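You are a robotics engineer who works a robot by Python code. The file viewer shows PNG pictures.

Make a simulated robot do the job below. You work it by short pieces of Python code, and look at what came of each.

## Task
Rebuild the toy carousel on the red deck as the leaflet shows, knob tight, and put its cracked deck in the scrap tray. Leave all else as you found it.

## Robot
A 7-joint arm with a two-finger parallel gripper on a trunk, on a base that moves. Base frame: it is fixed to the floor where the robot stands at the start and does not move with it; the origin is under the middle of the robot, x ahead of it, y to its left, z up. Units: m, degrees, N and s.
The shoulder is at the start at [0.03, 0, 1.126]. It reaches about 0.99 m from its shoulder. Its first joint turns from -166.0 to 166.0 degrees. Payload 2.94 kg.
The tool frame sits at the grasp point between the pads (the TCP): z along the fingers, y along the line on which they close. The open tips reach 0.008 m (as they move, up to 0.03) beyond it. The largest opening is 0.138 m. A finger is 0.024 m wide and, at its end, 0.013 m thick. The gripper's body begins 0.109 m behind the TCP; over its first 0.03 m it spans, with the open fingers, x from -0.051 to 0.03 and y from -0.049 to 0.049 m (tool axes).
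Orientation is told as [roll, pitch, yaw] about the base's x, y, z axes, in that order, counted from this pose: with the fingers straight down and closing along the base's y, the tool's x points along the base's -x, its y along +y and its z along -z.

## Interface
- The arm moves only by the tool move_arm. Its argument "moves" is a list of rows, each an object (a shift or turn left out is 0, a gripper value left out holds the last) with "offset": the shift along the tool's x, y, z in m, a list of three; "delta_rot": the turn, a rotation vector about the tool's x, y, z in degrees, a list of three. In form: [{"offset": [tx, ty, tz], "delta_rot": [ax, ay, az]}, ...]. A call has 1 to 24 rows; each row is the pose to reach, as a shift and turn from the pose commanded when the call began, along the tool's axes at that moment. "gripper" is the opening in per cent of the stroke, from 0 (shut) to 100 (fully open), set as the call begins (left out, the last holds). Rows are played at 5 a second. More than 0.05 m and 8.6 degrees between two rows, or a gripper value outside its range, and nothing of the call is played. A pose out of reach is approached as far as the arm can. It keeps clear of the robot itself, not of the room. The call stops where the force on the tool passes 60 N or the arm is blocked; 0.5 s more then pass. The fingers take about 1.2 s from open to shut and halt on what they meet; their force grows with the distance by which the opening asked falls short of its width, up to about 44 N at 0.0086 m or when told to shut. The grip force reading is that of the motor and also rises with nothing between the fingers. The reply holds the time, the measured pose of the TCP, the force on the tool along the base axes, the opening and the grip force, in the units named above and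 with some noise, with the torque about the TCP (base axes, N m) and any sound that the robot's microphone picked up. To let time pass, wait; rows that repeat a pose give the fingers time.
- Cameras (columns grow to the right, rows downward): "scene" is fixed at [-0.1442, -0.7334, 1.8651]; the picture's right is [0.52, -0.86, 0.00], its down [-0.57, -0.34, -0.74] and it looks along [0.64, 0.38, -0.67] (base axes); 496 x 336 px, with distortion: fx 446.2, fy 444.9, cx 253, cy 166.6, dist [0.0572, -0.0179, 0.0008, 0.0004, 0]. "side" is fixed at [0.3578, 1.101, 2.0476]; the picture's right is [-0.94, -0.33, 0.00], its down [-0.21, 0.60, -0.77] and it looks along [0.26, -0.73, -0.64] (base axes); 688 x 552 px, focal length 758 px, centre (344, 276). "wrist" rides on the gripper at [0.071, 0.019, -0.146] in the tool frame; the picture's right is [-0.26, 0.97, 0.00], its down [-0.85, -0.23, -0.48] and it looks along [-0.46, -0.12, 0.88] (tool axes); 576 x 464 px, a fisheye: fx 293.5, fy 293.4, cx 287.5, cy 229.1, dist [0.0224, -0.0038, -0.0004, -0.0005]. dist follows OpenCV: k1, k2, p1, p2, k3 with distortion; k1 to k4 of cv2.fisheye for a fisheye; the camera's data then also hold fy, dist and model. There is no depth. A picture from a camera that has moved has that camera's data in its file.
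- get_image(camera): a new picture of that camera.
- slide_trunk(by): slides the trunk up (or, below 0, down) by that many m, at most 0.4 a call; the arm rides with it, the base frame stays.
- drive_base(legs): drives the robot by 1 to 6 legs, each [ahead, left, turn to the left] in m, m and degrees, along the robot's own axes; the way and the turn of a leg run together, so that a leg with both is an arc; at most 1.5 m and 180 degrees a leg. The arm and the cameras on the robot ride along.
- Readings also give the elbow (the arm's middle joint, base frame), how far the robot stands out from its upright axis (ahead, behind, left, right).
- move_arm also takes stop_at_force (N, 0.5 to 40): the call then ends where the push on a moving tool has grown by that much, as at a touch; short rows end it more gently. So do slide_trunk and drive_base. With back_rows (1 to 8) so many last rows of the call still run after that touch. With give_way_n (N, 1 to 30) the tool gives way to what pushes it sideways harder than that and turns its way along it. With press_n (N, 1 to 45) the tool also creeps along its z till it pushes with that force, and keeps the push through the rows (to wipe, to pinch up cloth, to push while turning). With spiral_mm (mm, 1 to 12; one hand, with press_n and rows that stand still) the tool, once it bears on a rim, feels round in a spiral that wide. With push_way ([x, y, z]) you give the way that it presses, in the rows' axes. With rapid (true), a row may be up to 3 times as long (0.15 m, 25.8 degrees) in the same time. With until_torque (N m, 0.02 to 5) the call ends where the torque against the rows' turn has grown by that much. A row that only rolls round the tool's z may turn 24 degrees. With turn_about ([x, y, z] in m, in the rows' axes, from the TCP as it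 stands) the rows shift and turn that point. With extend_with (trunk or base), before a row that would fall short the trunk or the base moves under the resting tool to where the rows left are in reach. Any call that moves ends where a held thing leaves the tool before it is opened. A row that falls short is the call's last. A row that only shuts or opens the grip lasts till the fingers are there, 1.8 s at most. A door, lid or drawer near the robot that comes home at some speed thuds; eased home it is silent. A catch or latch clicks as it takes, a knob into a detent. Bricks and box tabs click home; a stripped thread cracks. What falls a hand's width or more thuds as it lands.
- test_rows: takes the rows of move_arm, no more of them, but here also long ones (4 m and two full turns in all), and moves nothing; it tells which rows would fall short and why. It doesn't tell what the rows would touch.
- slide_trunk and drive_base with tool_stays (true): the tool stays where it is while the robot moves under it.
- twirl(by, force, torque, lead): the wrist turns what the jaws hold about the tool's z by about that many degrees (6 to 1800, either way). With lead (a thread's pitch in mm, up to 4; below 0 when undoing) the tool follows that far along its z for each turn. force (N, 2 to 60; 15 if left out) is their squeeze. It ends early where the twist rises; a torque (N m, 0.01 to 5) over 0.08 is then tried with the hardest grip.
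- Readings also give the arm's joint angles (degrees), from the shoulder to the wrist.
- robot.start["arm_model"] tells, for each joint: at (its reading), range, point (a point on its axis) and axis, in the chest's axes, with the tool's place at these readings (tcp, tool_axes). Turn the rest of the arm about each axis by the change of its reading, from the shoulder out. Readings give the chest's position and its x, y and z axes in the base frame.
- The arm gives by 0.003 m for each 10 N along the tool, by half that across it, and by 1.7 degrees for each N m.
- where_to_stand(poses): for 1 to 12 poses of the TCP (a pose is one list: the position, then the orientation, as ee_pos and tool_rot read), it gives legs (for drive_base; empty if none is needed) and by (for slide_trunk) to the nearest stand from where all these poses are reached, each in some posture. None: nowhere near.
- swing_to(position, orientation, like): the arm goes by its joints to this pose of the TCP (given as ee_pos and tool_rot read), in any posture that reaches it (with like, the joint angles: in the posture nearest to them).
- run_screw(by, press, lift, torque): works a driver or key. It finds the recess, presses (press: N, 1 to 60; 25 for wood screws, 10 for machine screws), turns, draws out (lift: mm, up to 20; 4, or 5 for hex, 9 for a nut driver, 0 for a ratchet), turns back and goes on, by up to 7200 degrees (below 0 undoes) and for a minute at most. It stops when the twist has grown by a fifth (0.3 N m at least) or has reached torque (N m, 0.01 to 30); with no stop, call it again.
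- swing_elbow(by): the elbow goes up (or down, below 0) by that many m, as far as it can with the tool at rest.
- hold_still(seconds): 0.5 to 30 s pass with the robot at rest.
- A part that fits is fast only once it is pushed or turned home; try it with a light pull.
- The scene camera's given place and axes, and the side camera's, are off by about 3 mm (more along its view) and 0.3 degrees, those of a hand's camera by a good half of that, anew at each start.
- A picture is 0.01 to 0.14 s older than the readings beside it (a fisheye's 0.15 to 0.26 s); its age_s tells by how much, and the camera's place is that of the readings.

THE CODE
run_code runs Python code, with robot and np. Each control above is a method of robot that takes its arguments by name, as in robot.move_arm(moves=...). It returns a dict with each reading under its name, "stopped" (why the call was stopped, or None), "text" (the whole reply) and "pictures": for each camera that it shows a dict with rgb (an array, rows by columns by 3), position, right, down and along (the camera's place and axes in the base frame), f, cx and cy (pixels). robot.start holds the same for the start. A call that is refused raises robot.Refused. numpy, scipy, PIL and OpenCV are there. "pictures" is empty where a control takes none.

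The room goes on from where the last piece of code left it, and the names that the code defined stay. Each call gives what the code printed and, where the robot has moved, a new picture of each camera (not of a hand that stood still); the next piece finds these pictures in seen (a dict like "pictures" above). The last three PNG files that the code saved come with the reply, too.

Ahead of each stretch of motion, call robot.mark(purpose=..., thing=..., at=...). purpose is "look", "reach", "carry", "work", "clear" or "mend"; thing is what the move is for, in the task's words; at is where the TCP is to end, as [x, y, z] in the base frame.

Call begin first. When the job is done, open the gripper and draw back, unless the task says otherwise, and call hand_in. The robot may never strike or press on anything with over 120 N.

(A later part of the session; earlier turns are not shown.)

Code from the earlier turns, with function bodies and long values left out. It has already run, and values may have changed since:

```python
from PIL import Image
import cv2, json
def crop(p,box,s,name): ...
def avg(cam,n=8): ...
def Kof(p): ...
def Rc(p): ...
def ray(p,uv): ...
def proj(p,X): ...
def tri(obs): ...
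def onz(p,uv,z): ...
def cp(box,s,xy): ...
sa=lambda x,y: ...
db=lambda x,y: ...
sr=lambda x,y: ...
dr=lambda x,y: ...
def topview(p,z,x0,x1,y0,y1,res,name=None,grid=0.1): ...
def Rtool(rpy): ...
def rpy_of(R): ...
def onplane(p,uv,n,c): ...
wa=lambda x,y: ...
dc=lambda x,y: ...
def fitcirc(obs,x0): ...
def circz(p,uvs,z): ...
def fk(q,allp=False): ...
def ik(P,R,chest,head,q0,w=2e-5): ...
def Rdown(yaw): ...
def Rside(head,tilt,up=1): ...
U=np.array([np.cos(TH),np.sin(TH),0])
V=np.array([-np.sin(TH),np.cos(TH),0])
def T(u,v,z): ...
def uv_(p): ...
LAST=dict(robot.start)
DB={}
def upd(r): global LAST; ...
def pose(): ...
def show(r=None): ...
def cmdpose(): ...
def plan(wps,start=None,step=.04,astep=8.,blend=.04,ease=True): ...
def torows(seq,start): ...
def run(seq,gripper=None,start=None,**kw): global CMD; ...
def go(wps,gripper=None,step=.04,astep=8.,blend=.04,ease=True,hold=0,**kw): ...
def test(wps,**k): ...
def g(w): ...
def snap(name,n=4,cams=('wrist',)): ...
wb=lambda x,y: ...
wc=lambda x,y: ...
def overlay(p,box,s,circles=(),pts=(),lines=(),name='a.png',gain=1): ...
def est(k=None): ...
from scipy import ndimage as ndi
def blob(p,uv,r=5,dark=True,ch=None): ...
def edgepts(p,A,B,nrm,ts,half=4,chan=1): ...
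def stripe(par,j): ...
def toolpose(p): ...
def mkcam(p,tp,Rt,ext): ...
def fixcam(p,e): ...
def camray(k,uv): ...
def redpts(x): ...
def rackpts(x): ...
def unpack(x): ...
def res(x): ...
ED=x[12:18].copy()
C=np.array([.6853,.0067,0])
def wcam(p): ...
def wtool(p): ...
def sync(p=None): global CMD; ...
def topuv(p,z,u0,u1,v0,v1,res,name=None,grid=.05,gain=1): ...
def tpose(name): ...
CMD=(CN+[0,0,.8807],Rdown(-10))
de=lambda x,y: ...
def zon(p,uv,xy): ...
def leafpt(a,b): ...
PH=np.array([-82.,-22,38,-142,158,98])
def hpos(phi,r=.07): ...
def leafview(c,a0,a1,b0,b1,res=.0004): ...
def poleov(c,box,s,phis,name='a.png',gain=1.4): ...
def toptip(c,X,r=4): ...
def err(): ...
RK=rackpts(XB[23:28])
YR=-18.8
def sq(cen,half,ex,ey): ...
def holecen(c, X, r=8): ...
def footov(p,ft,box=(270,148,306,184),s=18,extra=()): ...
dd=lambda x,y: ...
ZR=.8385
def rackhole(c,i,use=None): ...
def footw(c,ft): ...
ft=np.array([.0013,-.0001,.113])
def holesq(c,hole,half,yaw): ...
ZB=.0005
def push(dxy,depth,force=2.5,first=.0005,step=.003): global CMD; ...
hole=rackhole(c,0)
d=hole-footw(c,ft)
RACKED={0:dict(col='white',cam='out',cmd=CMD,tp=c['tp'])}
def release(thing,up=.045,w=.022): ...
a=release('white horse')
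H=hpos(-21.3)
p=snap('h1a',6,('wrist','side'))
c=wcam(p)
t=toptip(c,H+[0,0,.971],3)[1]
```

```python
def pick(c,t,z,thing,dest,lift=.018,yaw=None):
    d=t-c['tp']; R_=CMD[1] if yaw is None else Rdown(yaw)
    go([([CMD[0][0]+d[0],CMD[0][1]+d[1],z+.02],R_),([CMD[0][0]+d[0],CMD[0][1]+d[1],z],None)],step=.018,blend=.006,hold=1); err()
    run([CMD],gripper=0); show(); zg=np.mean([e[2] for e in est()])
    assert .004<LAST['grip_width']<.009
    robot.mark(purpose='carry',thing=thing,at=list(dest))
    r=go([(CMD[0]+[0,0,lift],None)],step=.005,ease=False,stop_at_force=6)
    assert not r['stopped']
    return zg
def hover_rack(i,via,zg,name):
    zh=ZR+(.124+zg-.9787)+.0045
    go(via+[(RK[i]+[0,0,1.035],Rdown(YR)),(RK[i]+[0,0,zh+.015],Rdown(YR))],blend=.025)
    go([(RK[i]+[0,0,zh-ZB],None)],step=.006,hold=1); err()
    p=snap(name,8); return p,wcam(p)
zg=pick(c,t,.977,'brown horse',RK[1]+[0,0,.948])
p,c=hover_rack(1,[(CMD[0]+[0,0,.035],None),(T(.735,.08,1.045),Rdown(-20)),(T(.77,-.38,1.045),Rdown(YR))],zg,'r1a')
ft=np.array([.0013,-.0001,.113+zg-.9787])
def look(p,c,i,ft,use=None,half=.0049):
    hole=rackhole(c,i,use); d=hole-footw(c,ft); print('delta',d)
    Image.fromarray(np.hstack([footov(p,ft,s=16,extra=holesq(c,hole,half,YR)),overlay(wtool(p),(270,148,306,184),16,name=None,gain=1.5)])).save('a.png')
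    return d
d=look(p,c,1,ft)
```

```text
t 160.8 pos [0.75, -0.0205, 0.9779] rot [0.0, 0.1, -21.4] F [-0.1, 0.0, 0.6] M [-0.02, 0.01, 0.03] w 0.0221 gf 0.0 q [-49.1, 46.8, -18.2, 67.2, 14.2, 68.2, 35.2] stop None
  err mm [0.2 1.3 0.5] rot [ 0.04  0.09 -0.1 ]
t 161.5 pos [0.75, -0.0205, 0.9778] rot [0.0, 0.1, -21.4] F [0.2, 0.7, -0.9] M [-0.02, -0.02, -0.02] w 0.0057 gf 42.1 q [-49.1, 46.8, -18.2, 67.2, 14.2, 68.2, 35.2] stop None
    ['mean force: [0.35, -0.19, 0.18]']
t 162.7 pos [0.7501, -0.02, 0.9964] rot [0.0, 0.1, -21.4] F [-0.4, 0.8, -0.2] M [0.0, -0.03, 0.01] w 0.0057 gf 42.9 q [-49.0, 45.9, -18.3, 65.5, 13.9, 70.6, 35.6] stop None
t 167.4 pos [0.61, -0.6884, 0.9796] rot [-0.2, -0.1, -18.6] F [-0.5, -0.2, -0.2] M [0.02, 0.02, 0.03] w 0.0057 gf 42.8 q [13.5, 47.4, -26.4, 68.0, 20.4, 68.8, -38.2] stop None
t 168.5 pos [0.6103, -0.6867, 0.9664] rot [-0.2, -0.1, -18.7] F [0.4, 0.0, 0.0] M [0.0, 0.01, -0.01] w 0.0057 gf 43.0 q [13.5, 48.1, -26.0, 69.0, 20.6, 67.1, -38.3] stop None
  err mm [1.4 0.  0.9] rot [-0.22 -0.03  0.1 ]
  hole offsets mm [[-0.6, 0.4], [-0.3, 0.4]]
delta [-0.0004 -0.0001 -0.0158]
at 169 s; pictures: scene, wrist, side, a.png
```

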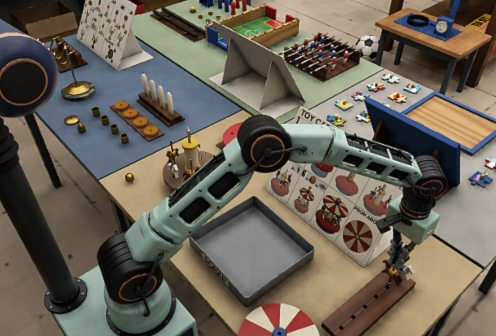

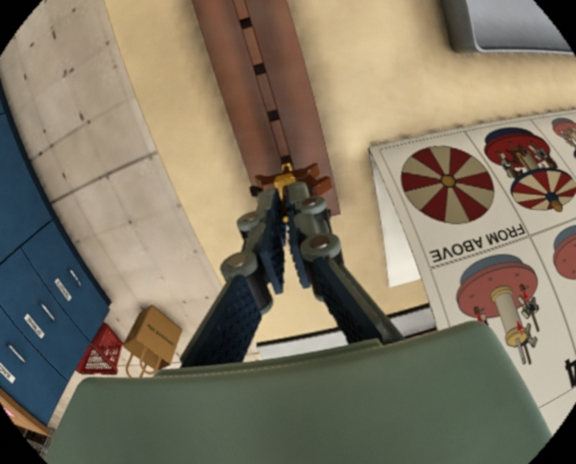

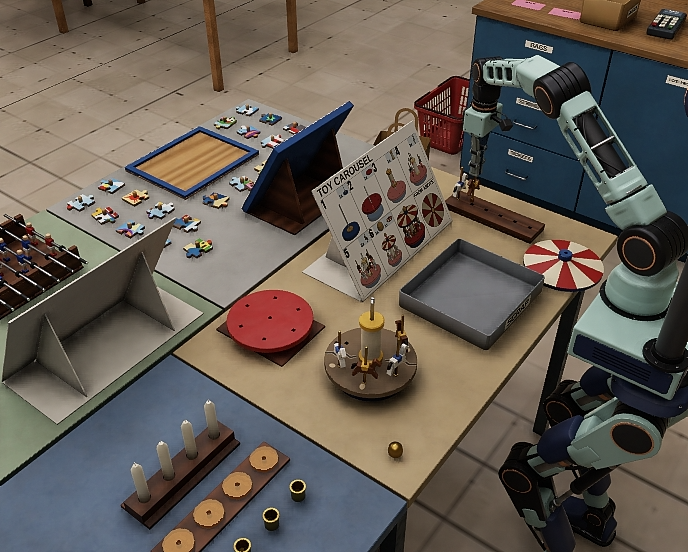

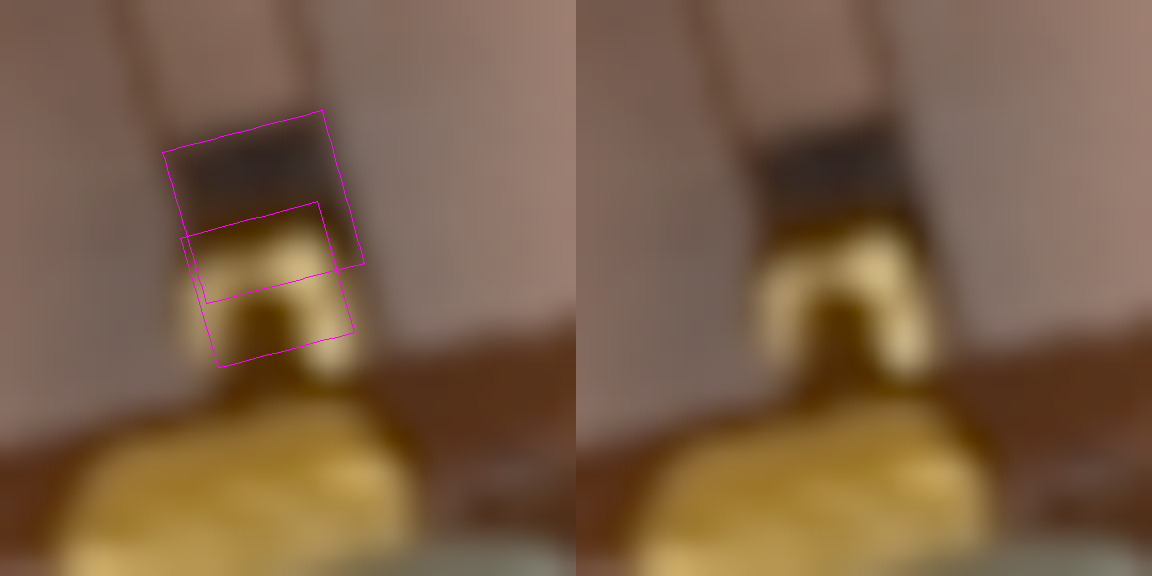

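```python
def findfoot(p,z,x0=.001,y0=0.,rng=.0035):
    w=wtool(p); h=.0001; xs=np.arange(-.012,.012,h)+x0; ys=np.arange(-.012,.012,h)+y0
    X,Y=np.meshgrid(xs,ys,indexing='ij'); uv=proj(w,np.c_[X.ravel(),Y.ravel(),np.full(X.size,z)])
    rgb=p['rgb'].astype(float); f=rgb[...,1]+.6*(rgb[...,1]-rgb[...,2])
    im=ndi.map_coordinates(f,[uv[:,1],uv[:,0]],order=3).reshape(X.shape)
    gx=ndi.gaussian_filter(im,3,order=(1,0)); gy=ndi.gaussian_filter(im,3,order=(0,1))
    sat=lambda a:np.tanh(a/np.percentile(np.abs(gx),97)*.8)
    gx=sat(gx);gy=sat(gy); best=None;k=42;n=int(rng/h);m=120
    S=np.zeros((2*n+1,2*n+1))
    for a in range(-n,n+1):
        for b in range(-n,n+1):
            i=m+a;j=m+b
            S[a+n,b+n]=-gx[i+k,j-32:j+33].mean()+.7*(gy[i:i+33,j-k].mean()-gy[i:i+33,j+k].mean())
    a,b=np.unravel_index(S.argmax(),S.shape); return np.array([x0+(a-n)*h,y0+(b-n)*h,z]),round(S.max(),2)
for k,z in(('h0d',.113),('r0a',.113),('r0b',.113),('r0c',.113),('r1a',ft[2])): print(k,findfoot(DB[k+'_wr'],z))
```

```text
h0d (array([ 0.0005, -0.0007,  0.113 ]), np.float64(2.04))
r0a (array([ 0.0004, -0.0004,  0.113 ]), np.float64(2.17))
r0b (array([ 0.0005, -0.0004,  0.113 ]), np.float64(2.21))
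r0c (array([ 0.0001, -0.0007,  0.113 ]), np.float64(2.04))
r1a (array([-0.0007, -0.0005,  0.1117]), np.float64(2.19))
at 169 s; pictures: none, as the robot has not moved
```

```python
def footmap(p,z,name=None):
    w=wtool(p); h=.00005; xs=np.arange(.012,-.008,-h); ys=np.arange(-.01,.01,h)
    X,Y=np.meshgrid(xs,ys,indexing='ij'); uv=proj(w,np.c_[X.ravel(),Y.ravel(),np.full(X.size,z)]).reshape(X.shape+(2,)).astype(np.float32)
    im=cv2.remap(p['rgb'],uv[...,0],uv[...,1],cv2.INTER_CUBIC); return im
for k,z in(('r0a',.113),('r0b',.113),('r1a',.1117)):
    im=footmap(DB[k+'_wr'],z).astype(float)
    print(k,'y prof',im[170:200,::10,1].mean(0).round(0).astype(int))
    print(k,'x prof',np.r_[im[::10,125:150,1].mean(1)].round(0).astype(int))
Image.fromarray(np.hstack([footmap(DB[k+'_wr'],z) for k,z in(('h0d',.113),('r0b',.113),('r1a',.1117))])).save('a.png')
```

```text
r0a y prof [ 90  90  89  89  89  89  90  89  88  91  98 114 130 138 134 124 113 102  97  94 100 114 133 149 156 152 132 102  70  52  49  60  75  85  94  96  98  98  99
 100]
r0a x prof [ 57  52  50  49  51  52  52  50  47  43  39  32  30  37  56  83 112 130 137 135 125 112  97  83  68  54  44  40  50  69  93 112 122 119 103  83  61  45  34
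  32]
r0b y prof [ 78  76  75  75  74  73  73  72  69  74  90 115 139 152 147 133 120 109 103  99 101 113 131 146 153 149 127  97  59  30  15  22  38  55  72  82  88  89  89
  89]
r0b x prof [ 52  52  52  51  49  48  46  44  41  36  31  24  22  34  60  91 122 142 150 148 136 122 104  87  68  52  41  37  46  64  88 106 115 112  96  78  57  43  33
  31]
r1a y prof [ 61  60  60  59  59  59  58  58  54  54  57  65  77  86  87  85  79  73  70  73  80  92 105 115 116 110  91  66  39  24  24  37  52  63  70  72  74  74  76
  77]
r1a x prof [ 44  41  37  32  28  26  25  26  26  26  25  24  23  21  22  26  40  59  80  96 106 106  98  87  76  67  59  50  43  35  28  22  19  19  23  32  44  57  67
  73]
at 169 s; pictures: a.png
```

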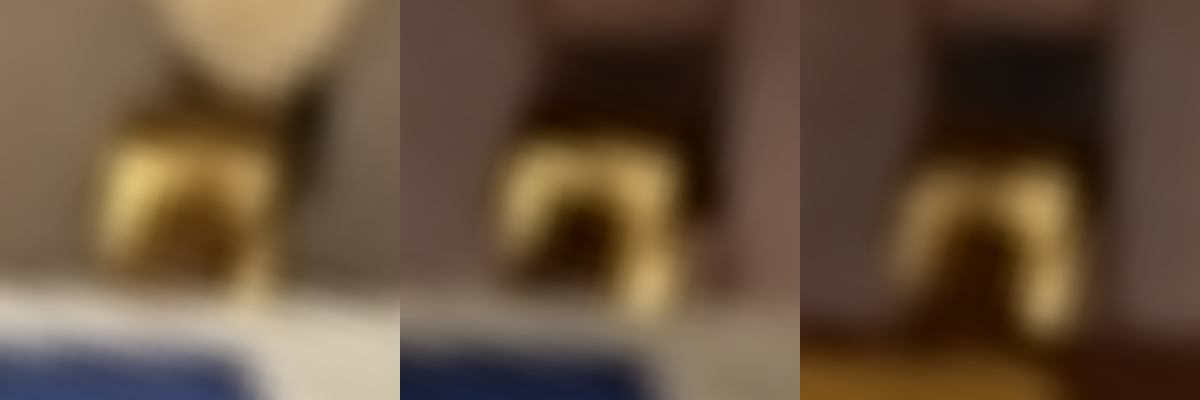

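```python
ft=findfoot(p,ft[2])[0]; d=look(p,c,1,ft)
def seat_rack(i,d,zg,name):
    r=push(d[:2],.025)
    zs=np.mean([e[2] for e in est()]); exp=.9476+zg-.9787; print('  seated? z-exp mm',round((zs-exp)*1000,1))
    p=snap(name,4); return abs(zs-exp)<.003,p
ok,p=seat_rack(1,d,zg,'r1b'); c=wcam(p); d=look(p,c,1,ft)
```

```text
hole offsets mm [[-0.6, 0.4], [-0.3, 0.4]]
delta [-0.0022  0.0009 -0.0158]
  push: went 0.0194 stopped True pos [0.6078, -0.6851, 0.9457] F [0.1, -0.9, -0.4] M [-0.07, -0.02, 0.0] w 0.0057 t 171.0 []
  seated? z-exp mm 0.0
  hole offsets mm [[-0.8, -0.1], [-0.6, -0.1]]
delta [ 0.0006 -0.0007  0.0034]
at 171 s; pictures: scene, wrist, side, a.png
```

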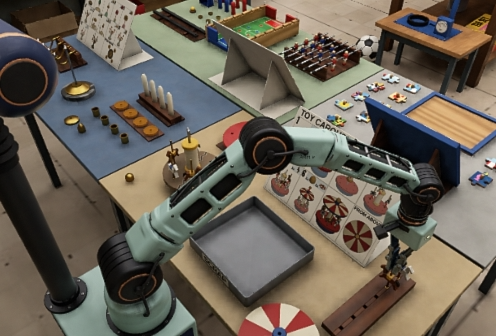

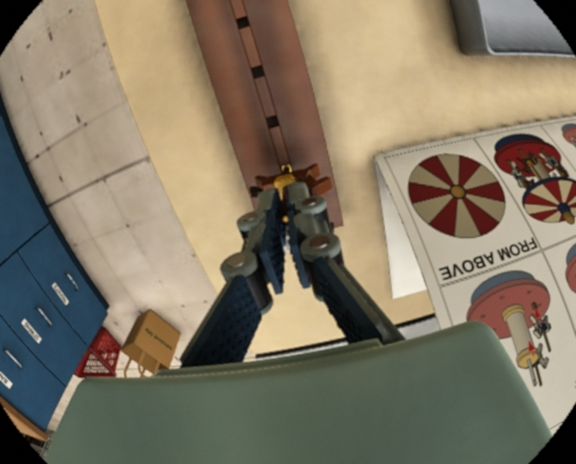

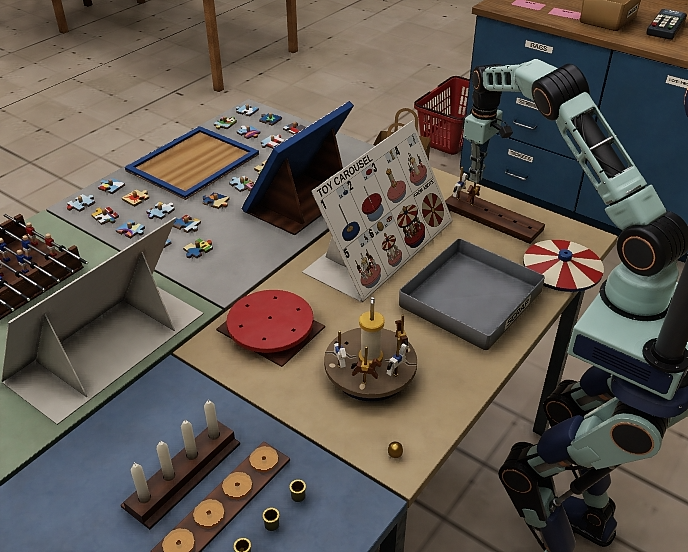

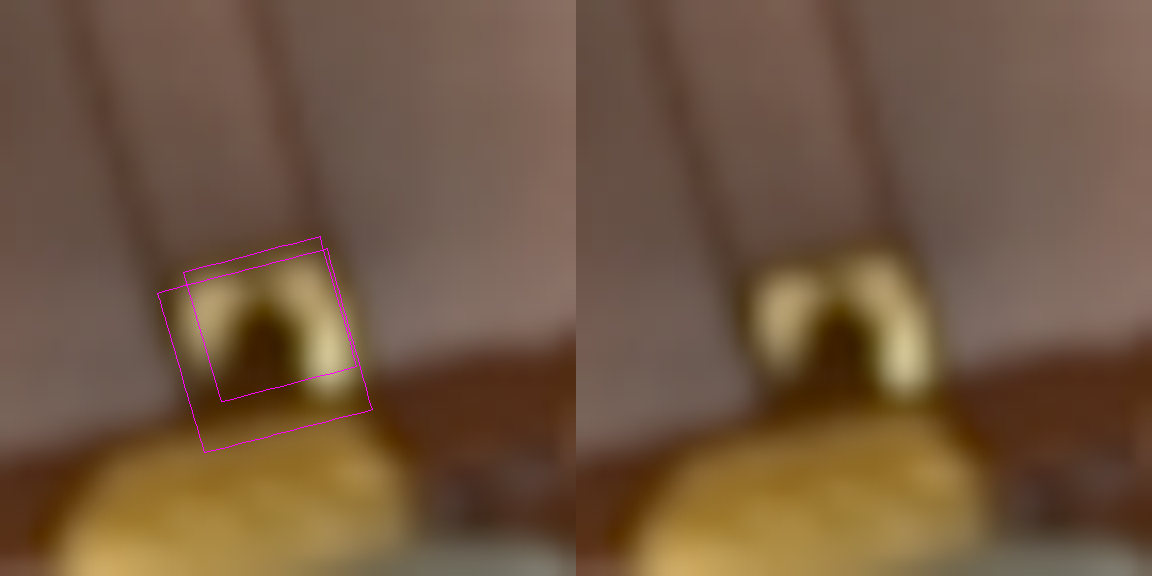

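```python
RACKED[1]=dict(col='brown',cam='in',cmd=CMD,tp=c['tp'])
def unload(i,phi,yaw,col,prev,via_in,via_out,cam):
    a=release(prev); H=hpos(phi)
    robot.mark(purpose='reach',thing=col+' horse',at=list(H+[0,0,.977]))
    go([(a,None)]+via_in+[(H+[0,0,1.012],Rdown(yaw))],blend=.025,hold=1); err()
    p=snap('h%da'%i,6); c=wcam(p)
    t=toptip(c,H+[0,0,.971],4)[1]; print('top',t-H)
    overlay(c,(200,100,380,240),4,[(t[0],t[1],.971,.003,10)],name='b.png',gain=1.4)
    assert np.linalg.norm((t-H)[:2])<.005
    zg=pick(c,t,.977,col+' horse',RK[i]+[0,0,.948])
    p,c=hover_rack(i,[(CMD[0]+[0,0,.03],None)]+via_out,zg,'r%da'%i)
    ft,sc=findfoot(p,.113+zg-.9787); print('foot',ft,sc)
    return zg,p,c,ft
def finish_rack(i,p,c,ft,zg,col,cam,use=None):
    d=look(p,c,i,ft,use)
    assert np.linalg.norm(d[:2])<.004
    ok,p=seat_rack(i,d,zg,'r%db'%i); c=wcam(p); look(p,c,i,ft,use)
    if ok: RACKED[i]=dict(col=col,cam=cam,cmd=CMD,tp=c['tp'])
    return ok
zg,p,c,ft=unload(2,37.5,37.5,'white','brown horse',[(T(.76,-.36,1.03),Rdown(-14)),(T(.735,.20,1.035),Rdown(30))],[(T(.74,.22,1.035),Rdown(20)),(T(.735,.05,1.045),Rdown(5)),(T(.735,-.38,1.045),Rdown(YR))],'in')
if findfoot(p,ft[2])[1]>1.7: print(finish_rack(2,p,c,ft,zg,'white','in'))
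```

```text
t 176.3 pos [0.7429, 0.0512, 1.0121] rot [-0.2, 0.3, 37.6] F [0.2, 0.0, 0.3] M [-0.01, -0.02, 0.01] w 0.0221 gf 0.1 q [-48.1, 49.1, -5.8, 55.2, 4.3, 76.2, -11.6] stop None
  err mm [ 2.1  1.7 -0.2] rot [-0.34  0.12  0.1 ]
top [0.0031 0.0019 0.971 ]
t 177.5 pos [0.7409, 0.05, 0.9777] rot [-0.1, 0.3, 37.5] F [0.1, 0.3, -0.2] M [0.0, 0.0, 0.03] w 0.0221 gf 0.1 q [-48.0, 50.1, -5.5, 59.0, 4.4, 71.3, -11.7] stop None
  err mm [-0.3  0.2  0.5] rot [-0.26  0.18  0.  ]
t 178.5 pos [0.7411, 0.0496, 0.9776] rot [-0.2, 0.3, 37.5] F [0.2, 0.2, 0.6] M [-0.06, 0.01, -0.01] w 0.0058 gf 42.6 q [-48.0, 50.1, -5.5, 59.1, 4.3, 71.2, -11.7] stop None
    ['mean force: [0.1, -0.13, -0.21]']
t 179.7 pos [0.7413, 0.0489, 0.9943] rot [-0.2, 0.3, 37.5] F [-0.3, 0.1, -0.8] M [-0.01, 0.03, 0.03] w 0.0058 gf 42.6 q [-47.9, 49.3, -5.4, 57.6, 4.2, 73.5, -11.6] stop None
t 184.8 pos [0.5665, -0.6701, 0.9789] rot [-0.3, -0.3, -18.9] F [0.0, 0.9, -0.4] M [-0.02, -0.01, 0.01] w 0.0058 gf 42.6 q [12.6, 40.2, -27.1, 81.4, 19.3, 62.7, -41.3] stop None
t 185.8 pos [0.5651, -0.6708, 0.9666] rot [-0.3, -0.2, -18.9] F [0.1, 0.2, 0.0] M [-0.01, -0.02, -0.05] w 0.0058 gf 42.1 q [12.8, 41.3, -26.7, 81.7, 19.7, 61.3, -41.5] stop None
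  err mm [-0.9  1.4  1.3] rot [-0.35 -0.09 -0.1 ]
foot [-0.0008 -0.0007  0.1115] 2.2
  hole offsets mm [[-0.3, 0.0], [-0.3, -0.1]]
delta [-0.0003 -0.0006 -0.0164]
  push: went 0.0186 stopped True pos [0.5661, -0.6717, 0.9474] F [0.7, -0.6, 1.6] M [0.03, -0.02, -0.01] w 0.0058 t 188.2 []
  seated? z-exp mm 0.8
  hole offsets mm [[-0.6, 0.1], [-0.8, 0.1]]
delta [-0.0004 -0.      0.0029]
True
at 188 s; pictures: scene, wrist, side, b.png, a.png
```

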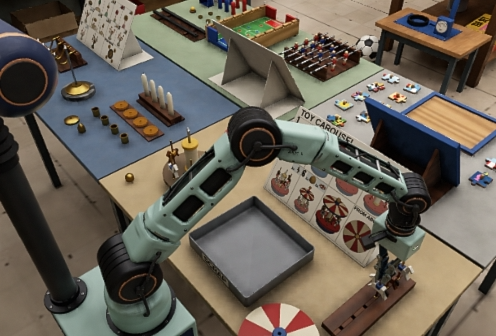

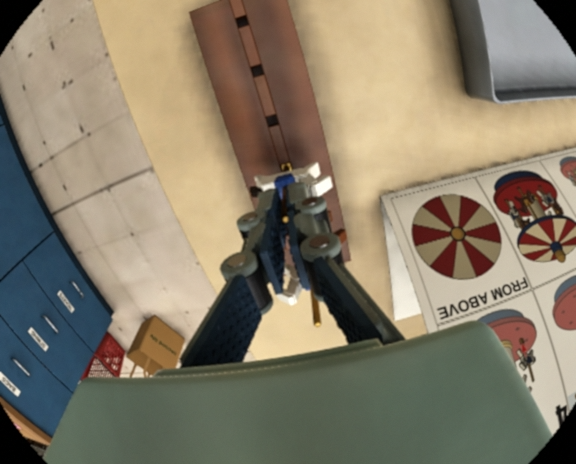

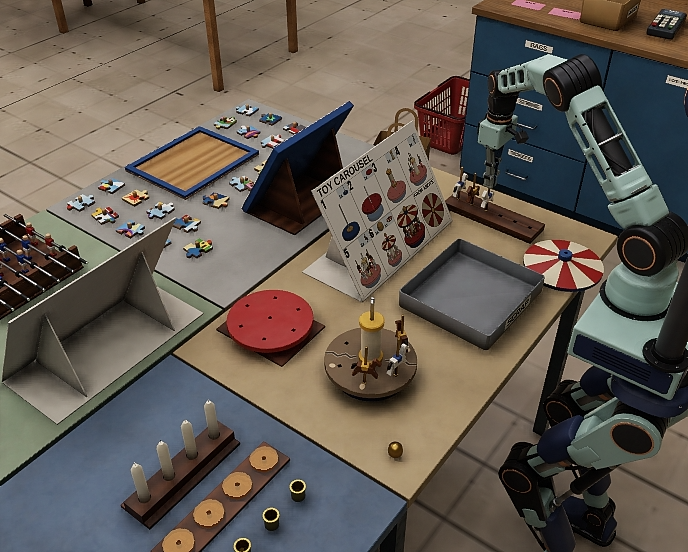

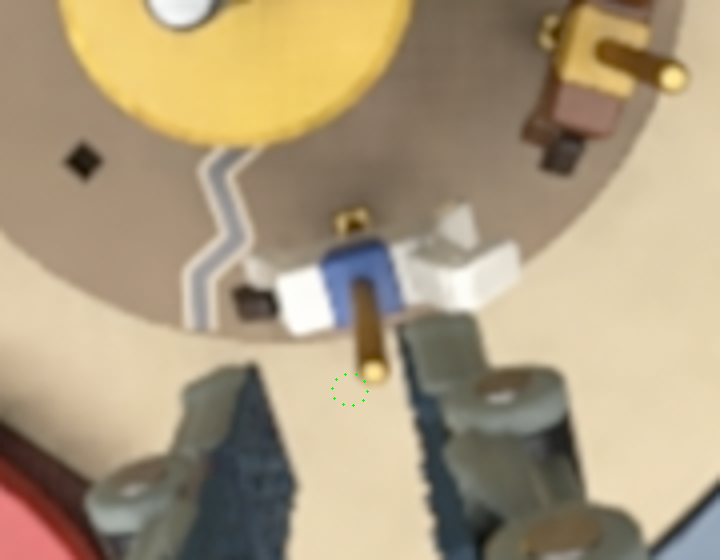

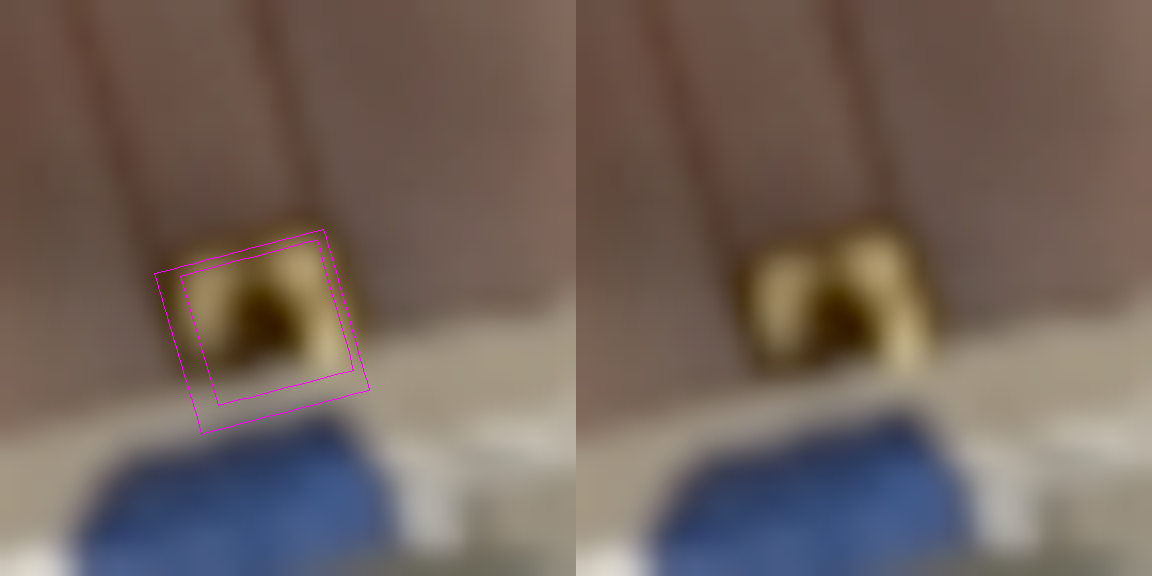

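```python
def toptip(c,X,r=6):
    rgb=c['rgb'].astype(float); f=rgb[...,0]+rgb[...,1]-.6*rgb[...,2]
    dg=ndi.gaussian_filter(f,1.4)-ndi.gaussian_filter(f,2.6)
    sat=ndi.gaussian_filter(rgb[...,0]-rgb[...,2],2.)
    uv=proj(c,X); s=np.arange(-r,r+.01,.1); A,B=np.meshgrid(s,s)
    v=ndi.map_coordinates(dg,[uv[1]+B,uv[0]+A],order=3)+.15*ndi.map_coordinates(sat,[uv[1]+B,uv[0]+A],order=1)
    v[np.hypot(A,B)>r]=-1e9; j=np.unravel_index(v.argmax(),v.shape); q=uv+[A[j],B[j]]
    return q,onz(c,q,X[2])
ims=[]
for k,f in(('h0a',-82),('h1a',-22),('h2a',37.5),('h2a',98),('h0a',-142)):
    cc=wcam(DB[k+'_wr']); q,t=toptip(cc,hpos(f)+[0,0,.971],7); print(k,f,t-hpos(f))
    u,v=int(q[0]),int(q[1]); ims.append(overlay(cc,(u-20,v-25,u+20,v+15),6,[(t[0],t[1],.971,.0035,12)],name=None))
Image.fromarray(np.hstack(ims)).save('a.png')
```

```text
h0a -82 [0.0006 0.0008 0.971 ]
h1a -22 [-0.0012 -0.0016  0.971 ]
h2a 37.5 [-0.0015  0.0045  0.971 ]
h2a 98 [-0.0018  0.0019  0.971 ]
h0a -142 [0.0004 0.0002 0.971 ]
at 188 s; pictures: a.png
```

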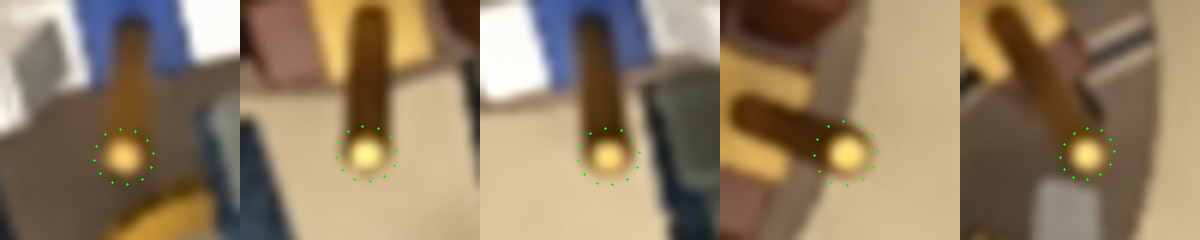

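```python
def deckphase(phis,z=.866):
    d=avg('side',8); c_=fixcam(d,ED); out=[]
    for f in phis:
        b=blob(c_,proj(c_,hpos(f)+[0,0,z]),3)
        if b: X=onz(c_,b[0],z); out.append((f,round(float(np.degrees(np.arctan2(X[1]-C[1],X[0]-C[0]))),1),round(float(np.hypot(*(X-C)[:2])),4),round(b[1])))
    return out
print(deckphase([-22,38]))
def unload(i,phi,yaw,col,prev,via_in,via_out,cam):
    a=release(prev); H=hpos(phi)
    robot.mark(purpose='reach',thing=col+' horse',at=list(H+[0,0,.977]))
    go([(a,None)]+via_in+[(H+[0,0,1.012],Rdown(yaw))],blend=.025,hold=1); err()
    p=snap('h%da'%i,6); c=wcam(p)
    t=toptip(c,H+[0,0,.971],8)[1]; print('top',t-H)
    overlay(c,(200,100,380,240),4,[(t[0],t[1],.971,.003,10)],name='b.png',gain=1.4)
    assert np.linalg.norm((t-H)[:2])<.006
    t[:2]=.6*t[:2]+.4*H[:2]
    zg=pick(c,t,.977,col+' horse',RK[i]+[0,0,.948])
    p,c=hover_rack(i,[(CMD[0]+[0,0,.03],None)]+via_out,zg,'r%da'%i)
    ft,sc=findfoot(p,.113+zg-.9787); print('foot',ft,sc)
    return zg,p,c,ft
```

```text
[(-22, -23.5, 0.0712, 116), (38, 35.9, 0.0697, 118)]
at 188 s; pictures: none, as the robot has not moved
```

```python
zg,p,c,ft=unload(3,-143.6,36.4,'brown','white horse',[(T(.72,-.38,1.02),Rdown(-13)),(T(.615,.08,1.035),Rdown(32))],[(T(.62,.06,1.04),Rdown(25)),(T(.685,-.38,1.045),Rdown(YR))],'out')
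if findfoot(p,ft[2])[1]>1.7: print(finish_rack(3,p,c,ft,zg,'brown','out'))
print(deckphase([-23,37]))
```

```text
t 193.3 pos [0.6305, -0.0339, 1.012] rot [-0.1, 0.3, 36.1] F [0.1, -0.4, -0.6] M [-0.02, 0.01, -0.02] w 0.0221 gf 0.1 q [-44.4, 25.5, -2.0, 95.6, 0.8, 59.2, -11.2] stop None
  err mm [ 1.6  0.8 -0. ] rot [-0.26  0.18 -0.3 ]
top [ 0.0025 -0.003   0.971 ]
t 194.5 pos [0.628, -0.0366, 0.9791] rot [-0.1, 0.3, 36.1] F [0.2, 0.1, -0.6] M [-0.06, -0.01, 0.01] w 0.0221 gf 0.1 q [-43.9, 27.7, -1.8, 98.1, 0.8, 54.4, -11.5] stop None
  err mm [0.1 0.3 2. ] rot [-0.26  0.18 -0.3 ]
t 195.2 pos [0.6278, -0.0362, 0.9788] rot [0.0, -0.1, 36.4] F [-0.3, 1.0, 0.5] M [0.08, 0.05, -0.01] w 0.006 gf 43.1 q [-43.7, 27.6, -1.7, 98.4, 1.0, 53.9, -12.0] stop None
    ['mean force: [-0.11, 0.5, 0.24]']
t 196.5 pos [0.629, -0.0367, 0.9953] rot [-0.2, -0.1, 36.4] F [0.1, -0.5, 0.0] M [0.01, -0.01, 0.01] w 0.006 gf 42.7 q [-43.9, 26.0, -1.6, 97.6, 0.7, 56.3, -11.6] stop None
t 200.7 pos [0.5232, -0.6556, 0.9813] rot [0.1, -0.1, -18.9] F [-0.9, -0.4, -0.5] M [0.01, 0.0, -0.02] w 0.006 gf 42.9 q [11.8, 34.9, -29.1, 90.9, 19.1, 59.2, -44.7] stop None
t 201.8 pos [0.5239, -0.6571, 0.968] rot [0.1, 0.0, -18.9] F [0.4, 0.0, -0.4] M [0.0, 0.0, 0.03] w 0.006 gf 42.4 q [12.2, 36.0, -28.6, 91.1, 19.6, 57.9, -45.0] stop None
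  err mm [0.2 0.9 2. ] rot [ 0.09 -0.03 -0.1 ]
foot [-0.0016 -0.0009  0.1129] 2.21
  hole offsets mm [[-0.2, -1.1], [0.0, -1.2]]
delta [-0.0017 -0.0007 -0.0166]
  push: went 0.0184 stopped True pos [0.5221, -0.6583, 0.9488] F [0.1, -0.1, 0.1] M [-0.02, -0.02, 0.01] w 0.006 t 204.3 []
  seated? z-exp mm 1.0
  hole offsets mm [[-0.6, -0.3], [-0.5, -0.4]]
delta [-0.0011  0.0015  0.0035]
True
[(-23, -23.0, 0.0712, 111), (37, 36.4, 0.07, 112)]
at 204 s; pictures: scene, wrist, side, b.png, a.png
```

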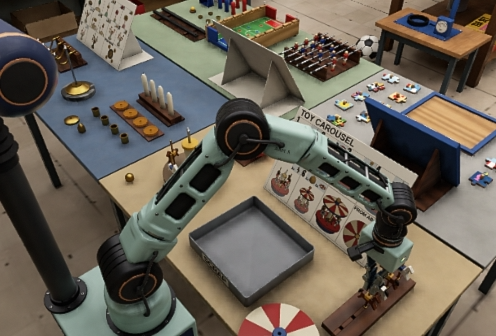

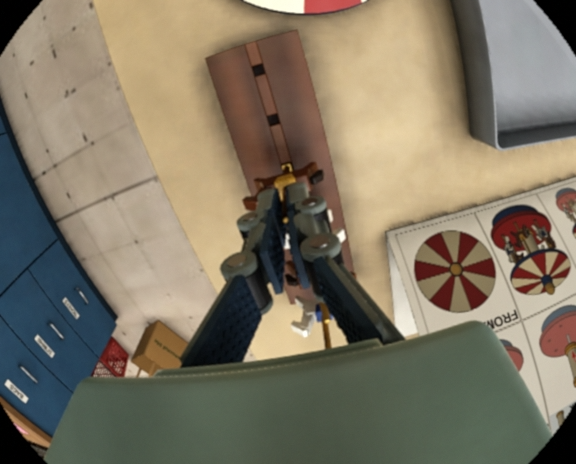

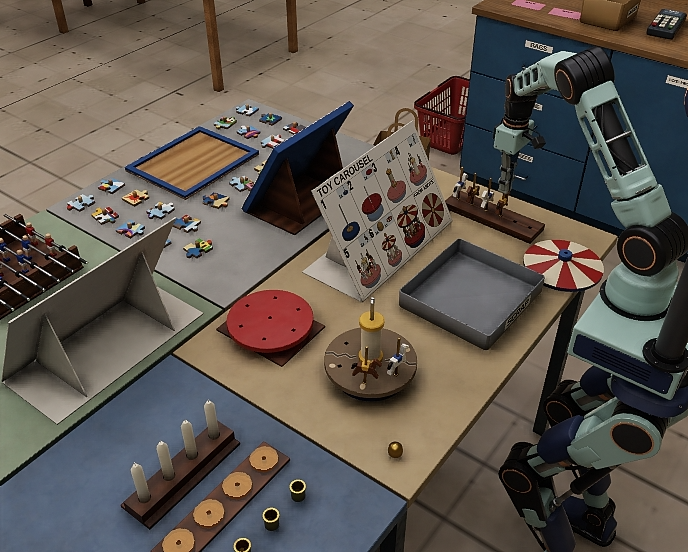

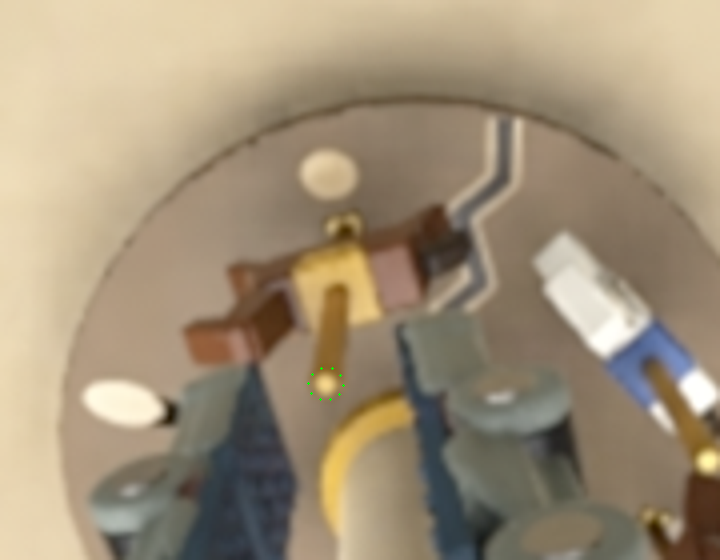

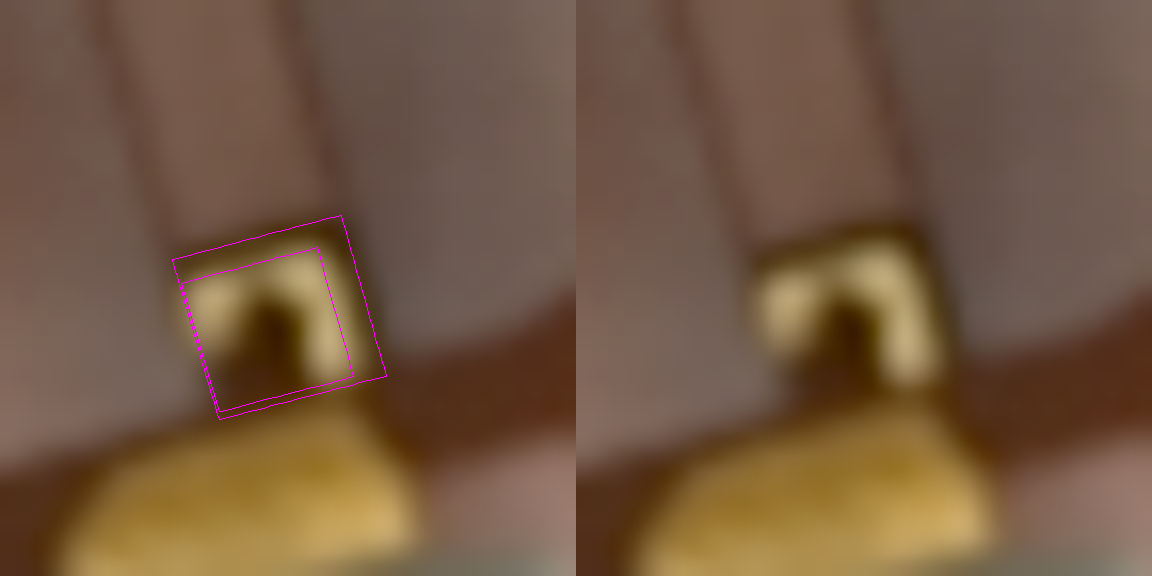

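```python
zg,p,c,ft=unload(4,156.8,-23.2,'white','brown horse',[(T(.675,-.38,1.02),Rdown(-19)),(T(.58,.14,1.035),Rdown(-23))],[(T(.575,.14,1.04),Rdown(-22)),(T(.64,-.38,1.045),Rdown(YR))],'out')
if findfoot(p,ft[2])[1]>1.7: print(finish_rack(4,p,c,ft,zg,'white','out'))
print(deckphase([-23,37,157]))
```

```text
t 209.8 pos [0.6207, 0.035, 1.0107] rot [-0.2, 0.1, -23.2] F [-0.7, -0.1, -0.3] M [0.0, 0.01, 0.03] w 0.0218 gf 0.2 q [-55.5, 29.4, -7.5, 89.9, 4.2, 61.2, 52.9] stop None
  err mm [-0.2  0.7 -1.1] rot [-0.14  0.17  0.  ]
top [-0.0004 -0.0027  0.971 ]
t 211.0 pos [0.6227, 0.031, 0.9779] rot [-0.1, 0.1, -23.2] F [-0.1, 0.1, 0.8] M [0.0, -0.02, 0.01] w 0.0218 gf 0.0 q [-54.9, 31.6, -7.2, 92.2, 4.5, 56.7, 52.2] stop None
  err mm [1.6 0.  1. ] rot [-0.05  0.13  0.  ]
t 212.0 pos [0.6227, 0.0311, 0.9777] rot [0.0, 0.2, -23.2] F [0.6, 0.0, -0.7] M [0.02, -0.05, 0.01] w 0.0064 gf 42.8 q [-54.9, 31.6, -7.2, 92.3, 4.6, 56.6, 52.2] stop None
    ['mean force: [0.18, 0.42, 0.22]']
t 213.2 pos [0.6215, 0.0319, 0.9958] rot [-0.1, 0.2, -23.2] F [1.0, 0.6, -0.3] M [0.01, 0.0, -0.03] w 0.0064 gf 42.7 q [-54.9, 30.2, -7.3, 91.1, 4.3, 59.0, 52.5] stop None
t 217.8 pos [0.4823, -0.6431, 0.9798] rot [0.0, 0.0, -18.8] F [1.1, 0.4, 0.5] M [0.02, -0.03, 0.02] w 0.0064 gf 42.5 q [10.1, 30.6, -32.7, 99.1, 19.4, 56.1, -48.5] stop None
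t 219.2 pos [0.4823, -0.6433, 0.965] rot [0.0, 0.0, -18.9] F [0.7, 0.7, -0.6] M [0.02, -0.02, -0.01] w 0.0064 gf 42.6 q [9.8, 32.2, -33.4, 99.9, 21.1, 54.3, -50.0] stop None
  err mm [0.4 0.2 0. ] rot [ 0.   0.  -0.1]
foot [ 0.0005 -0.0006  0.1119] 2.16
  hole offsets mm [[-0.6, -0.4]]
delta [-0.0001 -0.0002 -0.0145]
  push: went 0.0183 stopped True pos [0.4824, -0.6426, 0.9473] F [0.8, -0.9, 0.8] M [-0.01, 0.02, 0.02] w 0.0064 t 221.6 []
  seated? z-exp mm 1.1
  hole offsets mm [[0.4, -0.3]]
delta [-0.     -0.0006  0.0031]
True
[(-23, -22.9, 0.0712, 114), (37, 36.4, 0.07, 117), (157, 158.5, 0.0691, 95)]
at 222 s; pictures: scene, wrist, side, b.png, a.png
```

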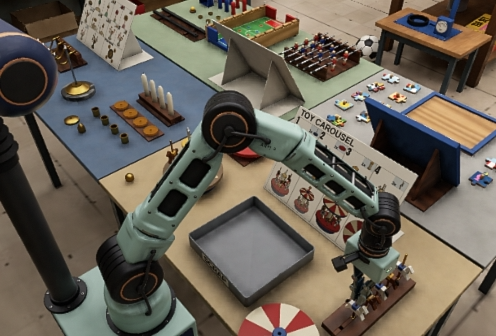

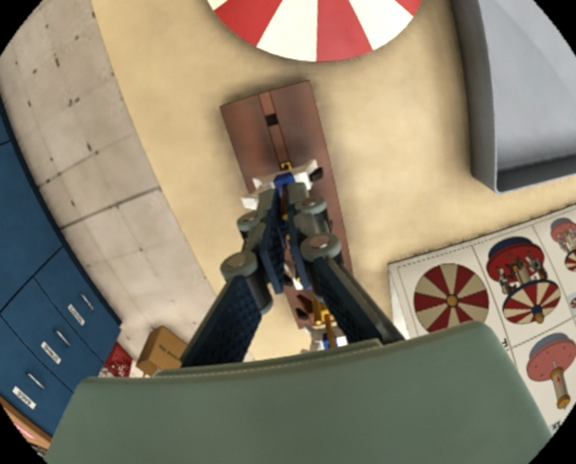

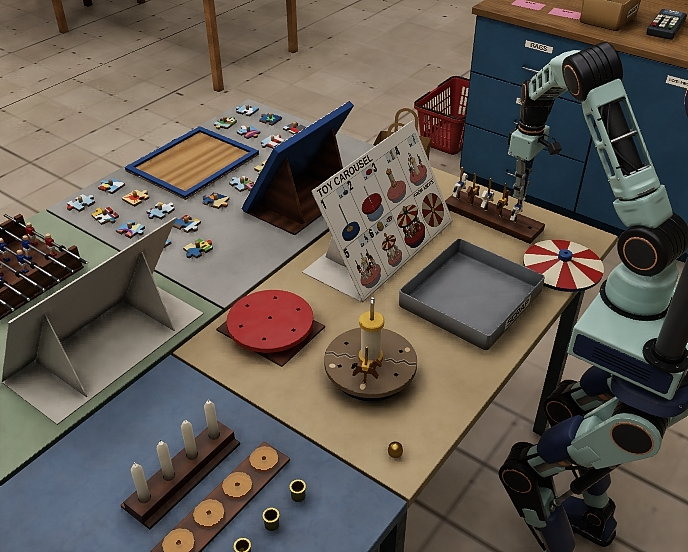

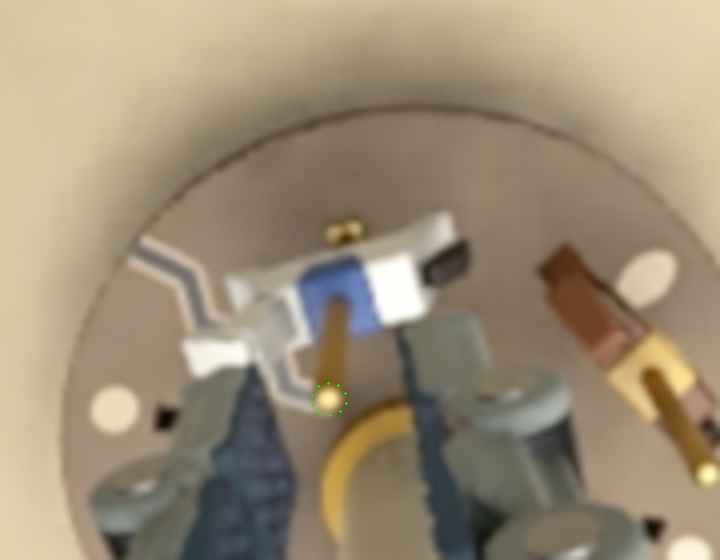

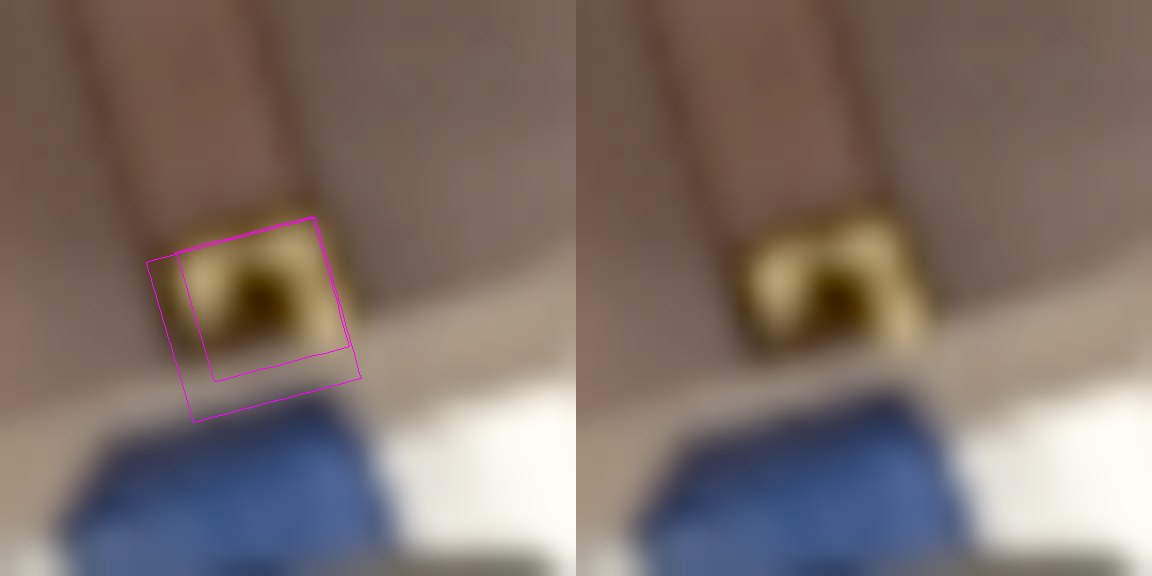

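```python
zg,p,c,ft=unload(5,97.2,-82.8,'brown','white horse',[(T(.63,-.38,1.02),Rdown(-24)),(T(.57,.20,1.035),Rdown(-70))],[(T(.565,.26,1.035),Rdown(-68)),(T(.555,.12,1.04),Rdown(-55)),(T(.595,-.38,1.045),Rdown(YR))],'out')
ref=wcam(DB['r4b_wr']); h5=onz(ref,holecen(ref,RK[5]+[0,0,ZR])[0],ZR); u5,v5,_=uv_(h5)
def plane(c_): return topuv(c_,ZR,u5-.045,u5-.012,v5-.055,v5+.055,.0002,grid=0)
A=plane(ref)[...,0].astype(np.float32);B=plane(c)[...,0].astype(np.float32)
cc_,M=cv2.findTransformECC(A,B,np.eye(2,3,dtype=np.float32),cv2.MOTION_TRANSLATION,(3,100,1e-6),None,5)
hole5=h5-M[0,2]*.0002*V-M[1,2]*.0002*U; print(cc_,M[:,2]*.2,hole5-RK[5])
d=hole5-footw(c,ft); print(d)
Image.fromarray(np.hstack([footov(p,ft,s=16,extra=holesq(c,hole5,.0049,YR)),overlay(wtool(p),(270,148,306,184),16,name=None,gain=1.5)])).save('a.png')
```

```text
t 227.2 pos [0.6747, 0.0764, 1.0143] rot [-0.3, -0.1, -82.9] F [-0.4, 0.0, -0.5] M [0.01, 0.0, 0.0] w 0.0221 gf 0.0 q [-60.3, 40.9, -16.6, 71.0, 11.4, 69.9, 109.2] stop None
  err mm [-1.5  0.4  2.9] rot [-0.14  0.29 -0.1 ]
top [-0.0027 -0.0011  0.971 ]
t 228.4 pos [0.6749, 0.0753, 0.9777] rot [-0.3, -0.1, -82.9] F [0.7, 0.9, 0.1] M [0.03, 0.01, 0.0] w 0.0221 gf 0.0 q [-60.9, 43.2, -17.6, 73.7, 13.2, 65.3, 107.9] stop None
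  err mm [-0.2  0.5  0.6] rot [-0.14  0.29 -0.1 ]
t 229.4 pos [0.6748, 0.0753, 0.9777] rot [-0.3, -0.1, -82.9] F [0.1, 0.7, 0.6] M [0.01, 0.01, -0.01] w 0.006 gf 42.8 q [-60.9, 43.2, -17.6, 73.7, 13.1, 65.2, 107.9] stop None
    ['mean force: [-0.01, 0.02, 0.09]']
t 230.6 pos [0.676, 0.0765, 0.9947] rot [-0.2, -0.1, -82.9] F [0.4, 0.5, 0.0] M [0.0, 0.01, 0.01] w 0.006 gf 42.9 q [-60.9, 42.3, -17.8, 72.2, 12.8, 67.5, 108.2] stop None
t 235.9 pos [0.438, -0.628, 0.9807] rot [-0.1, -0.1, -18.5] F [0.5, 0.0, 0.0] M [0.01, 0.01, 0.01] w 0.006 gf 42.3 q [3.1, 28.0, -44.1, 107.5, 23.8, 53.9, -56.8] stop None
t 236.9 pos [0.4393, -0.6281, 0.9665] rot [-0.1, -0.1, -18.5] F [-0.7, -0.5, -0.1] M [0.02, 0.03, -0.02] w 0.006 gf 42.7 q [4.0, 29.3, -43.0, 108.2, 24.9, 52.1, -57.5] stop None
  err mm [-0.4  0.9  1.2] rot [-0.13 -0.06  0.3 ]
foot [-0.0004 -0.0004  0.1119] 2.19
0.9388958841723515 [0.2808 1.6011] [-0.0012 -0.0001  0.8385]
[-0.0019 -0.0004 -0.0159]
at 237 s; pictures: scene, wrist, side, b.png, a.png
```

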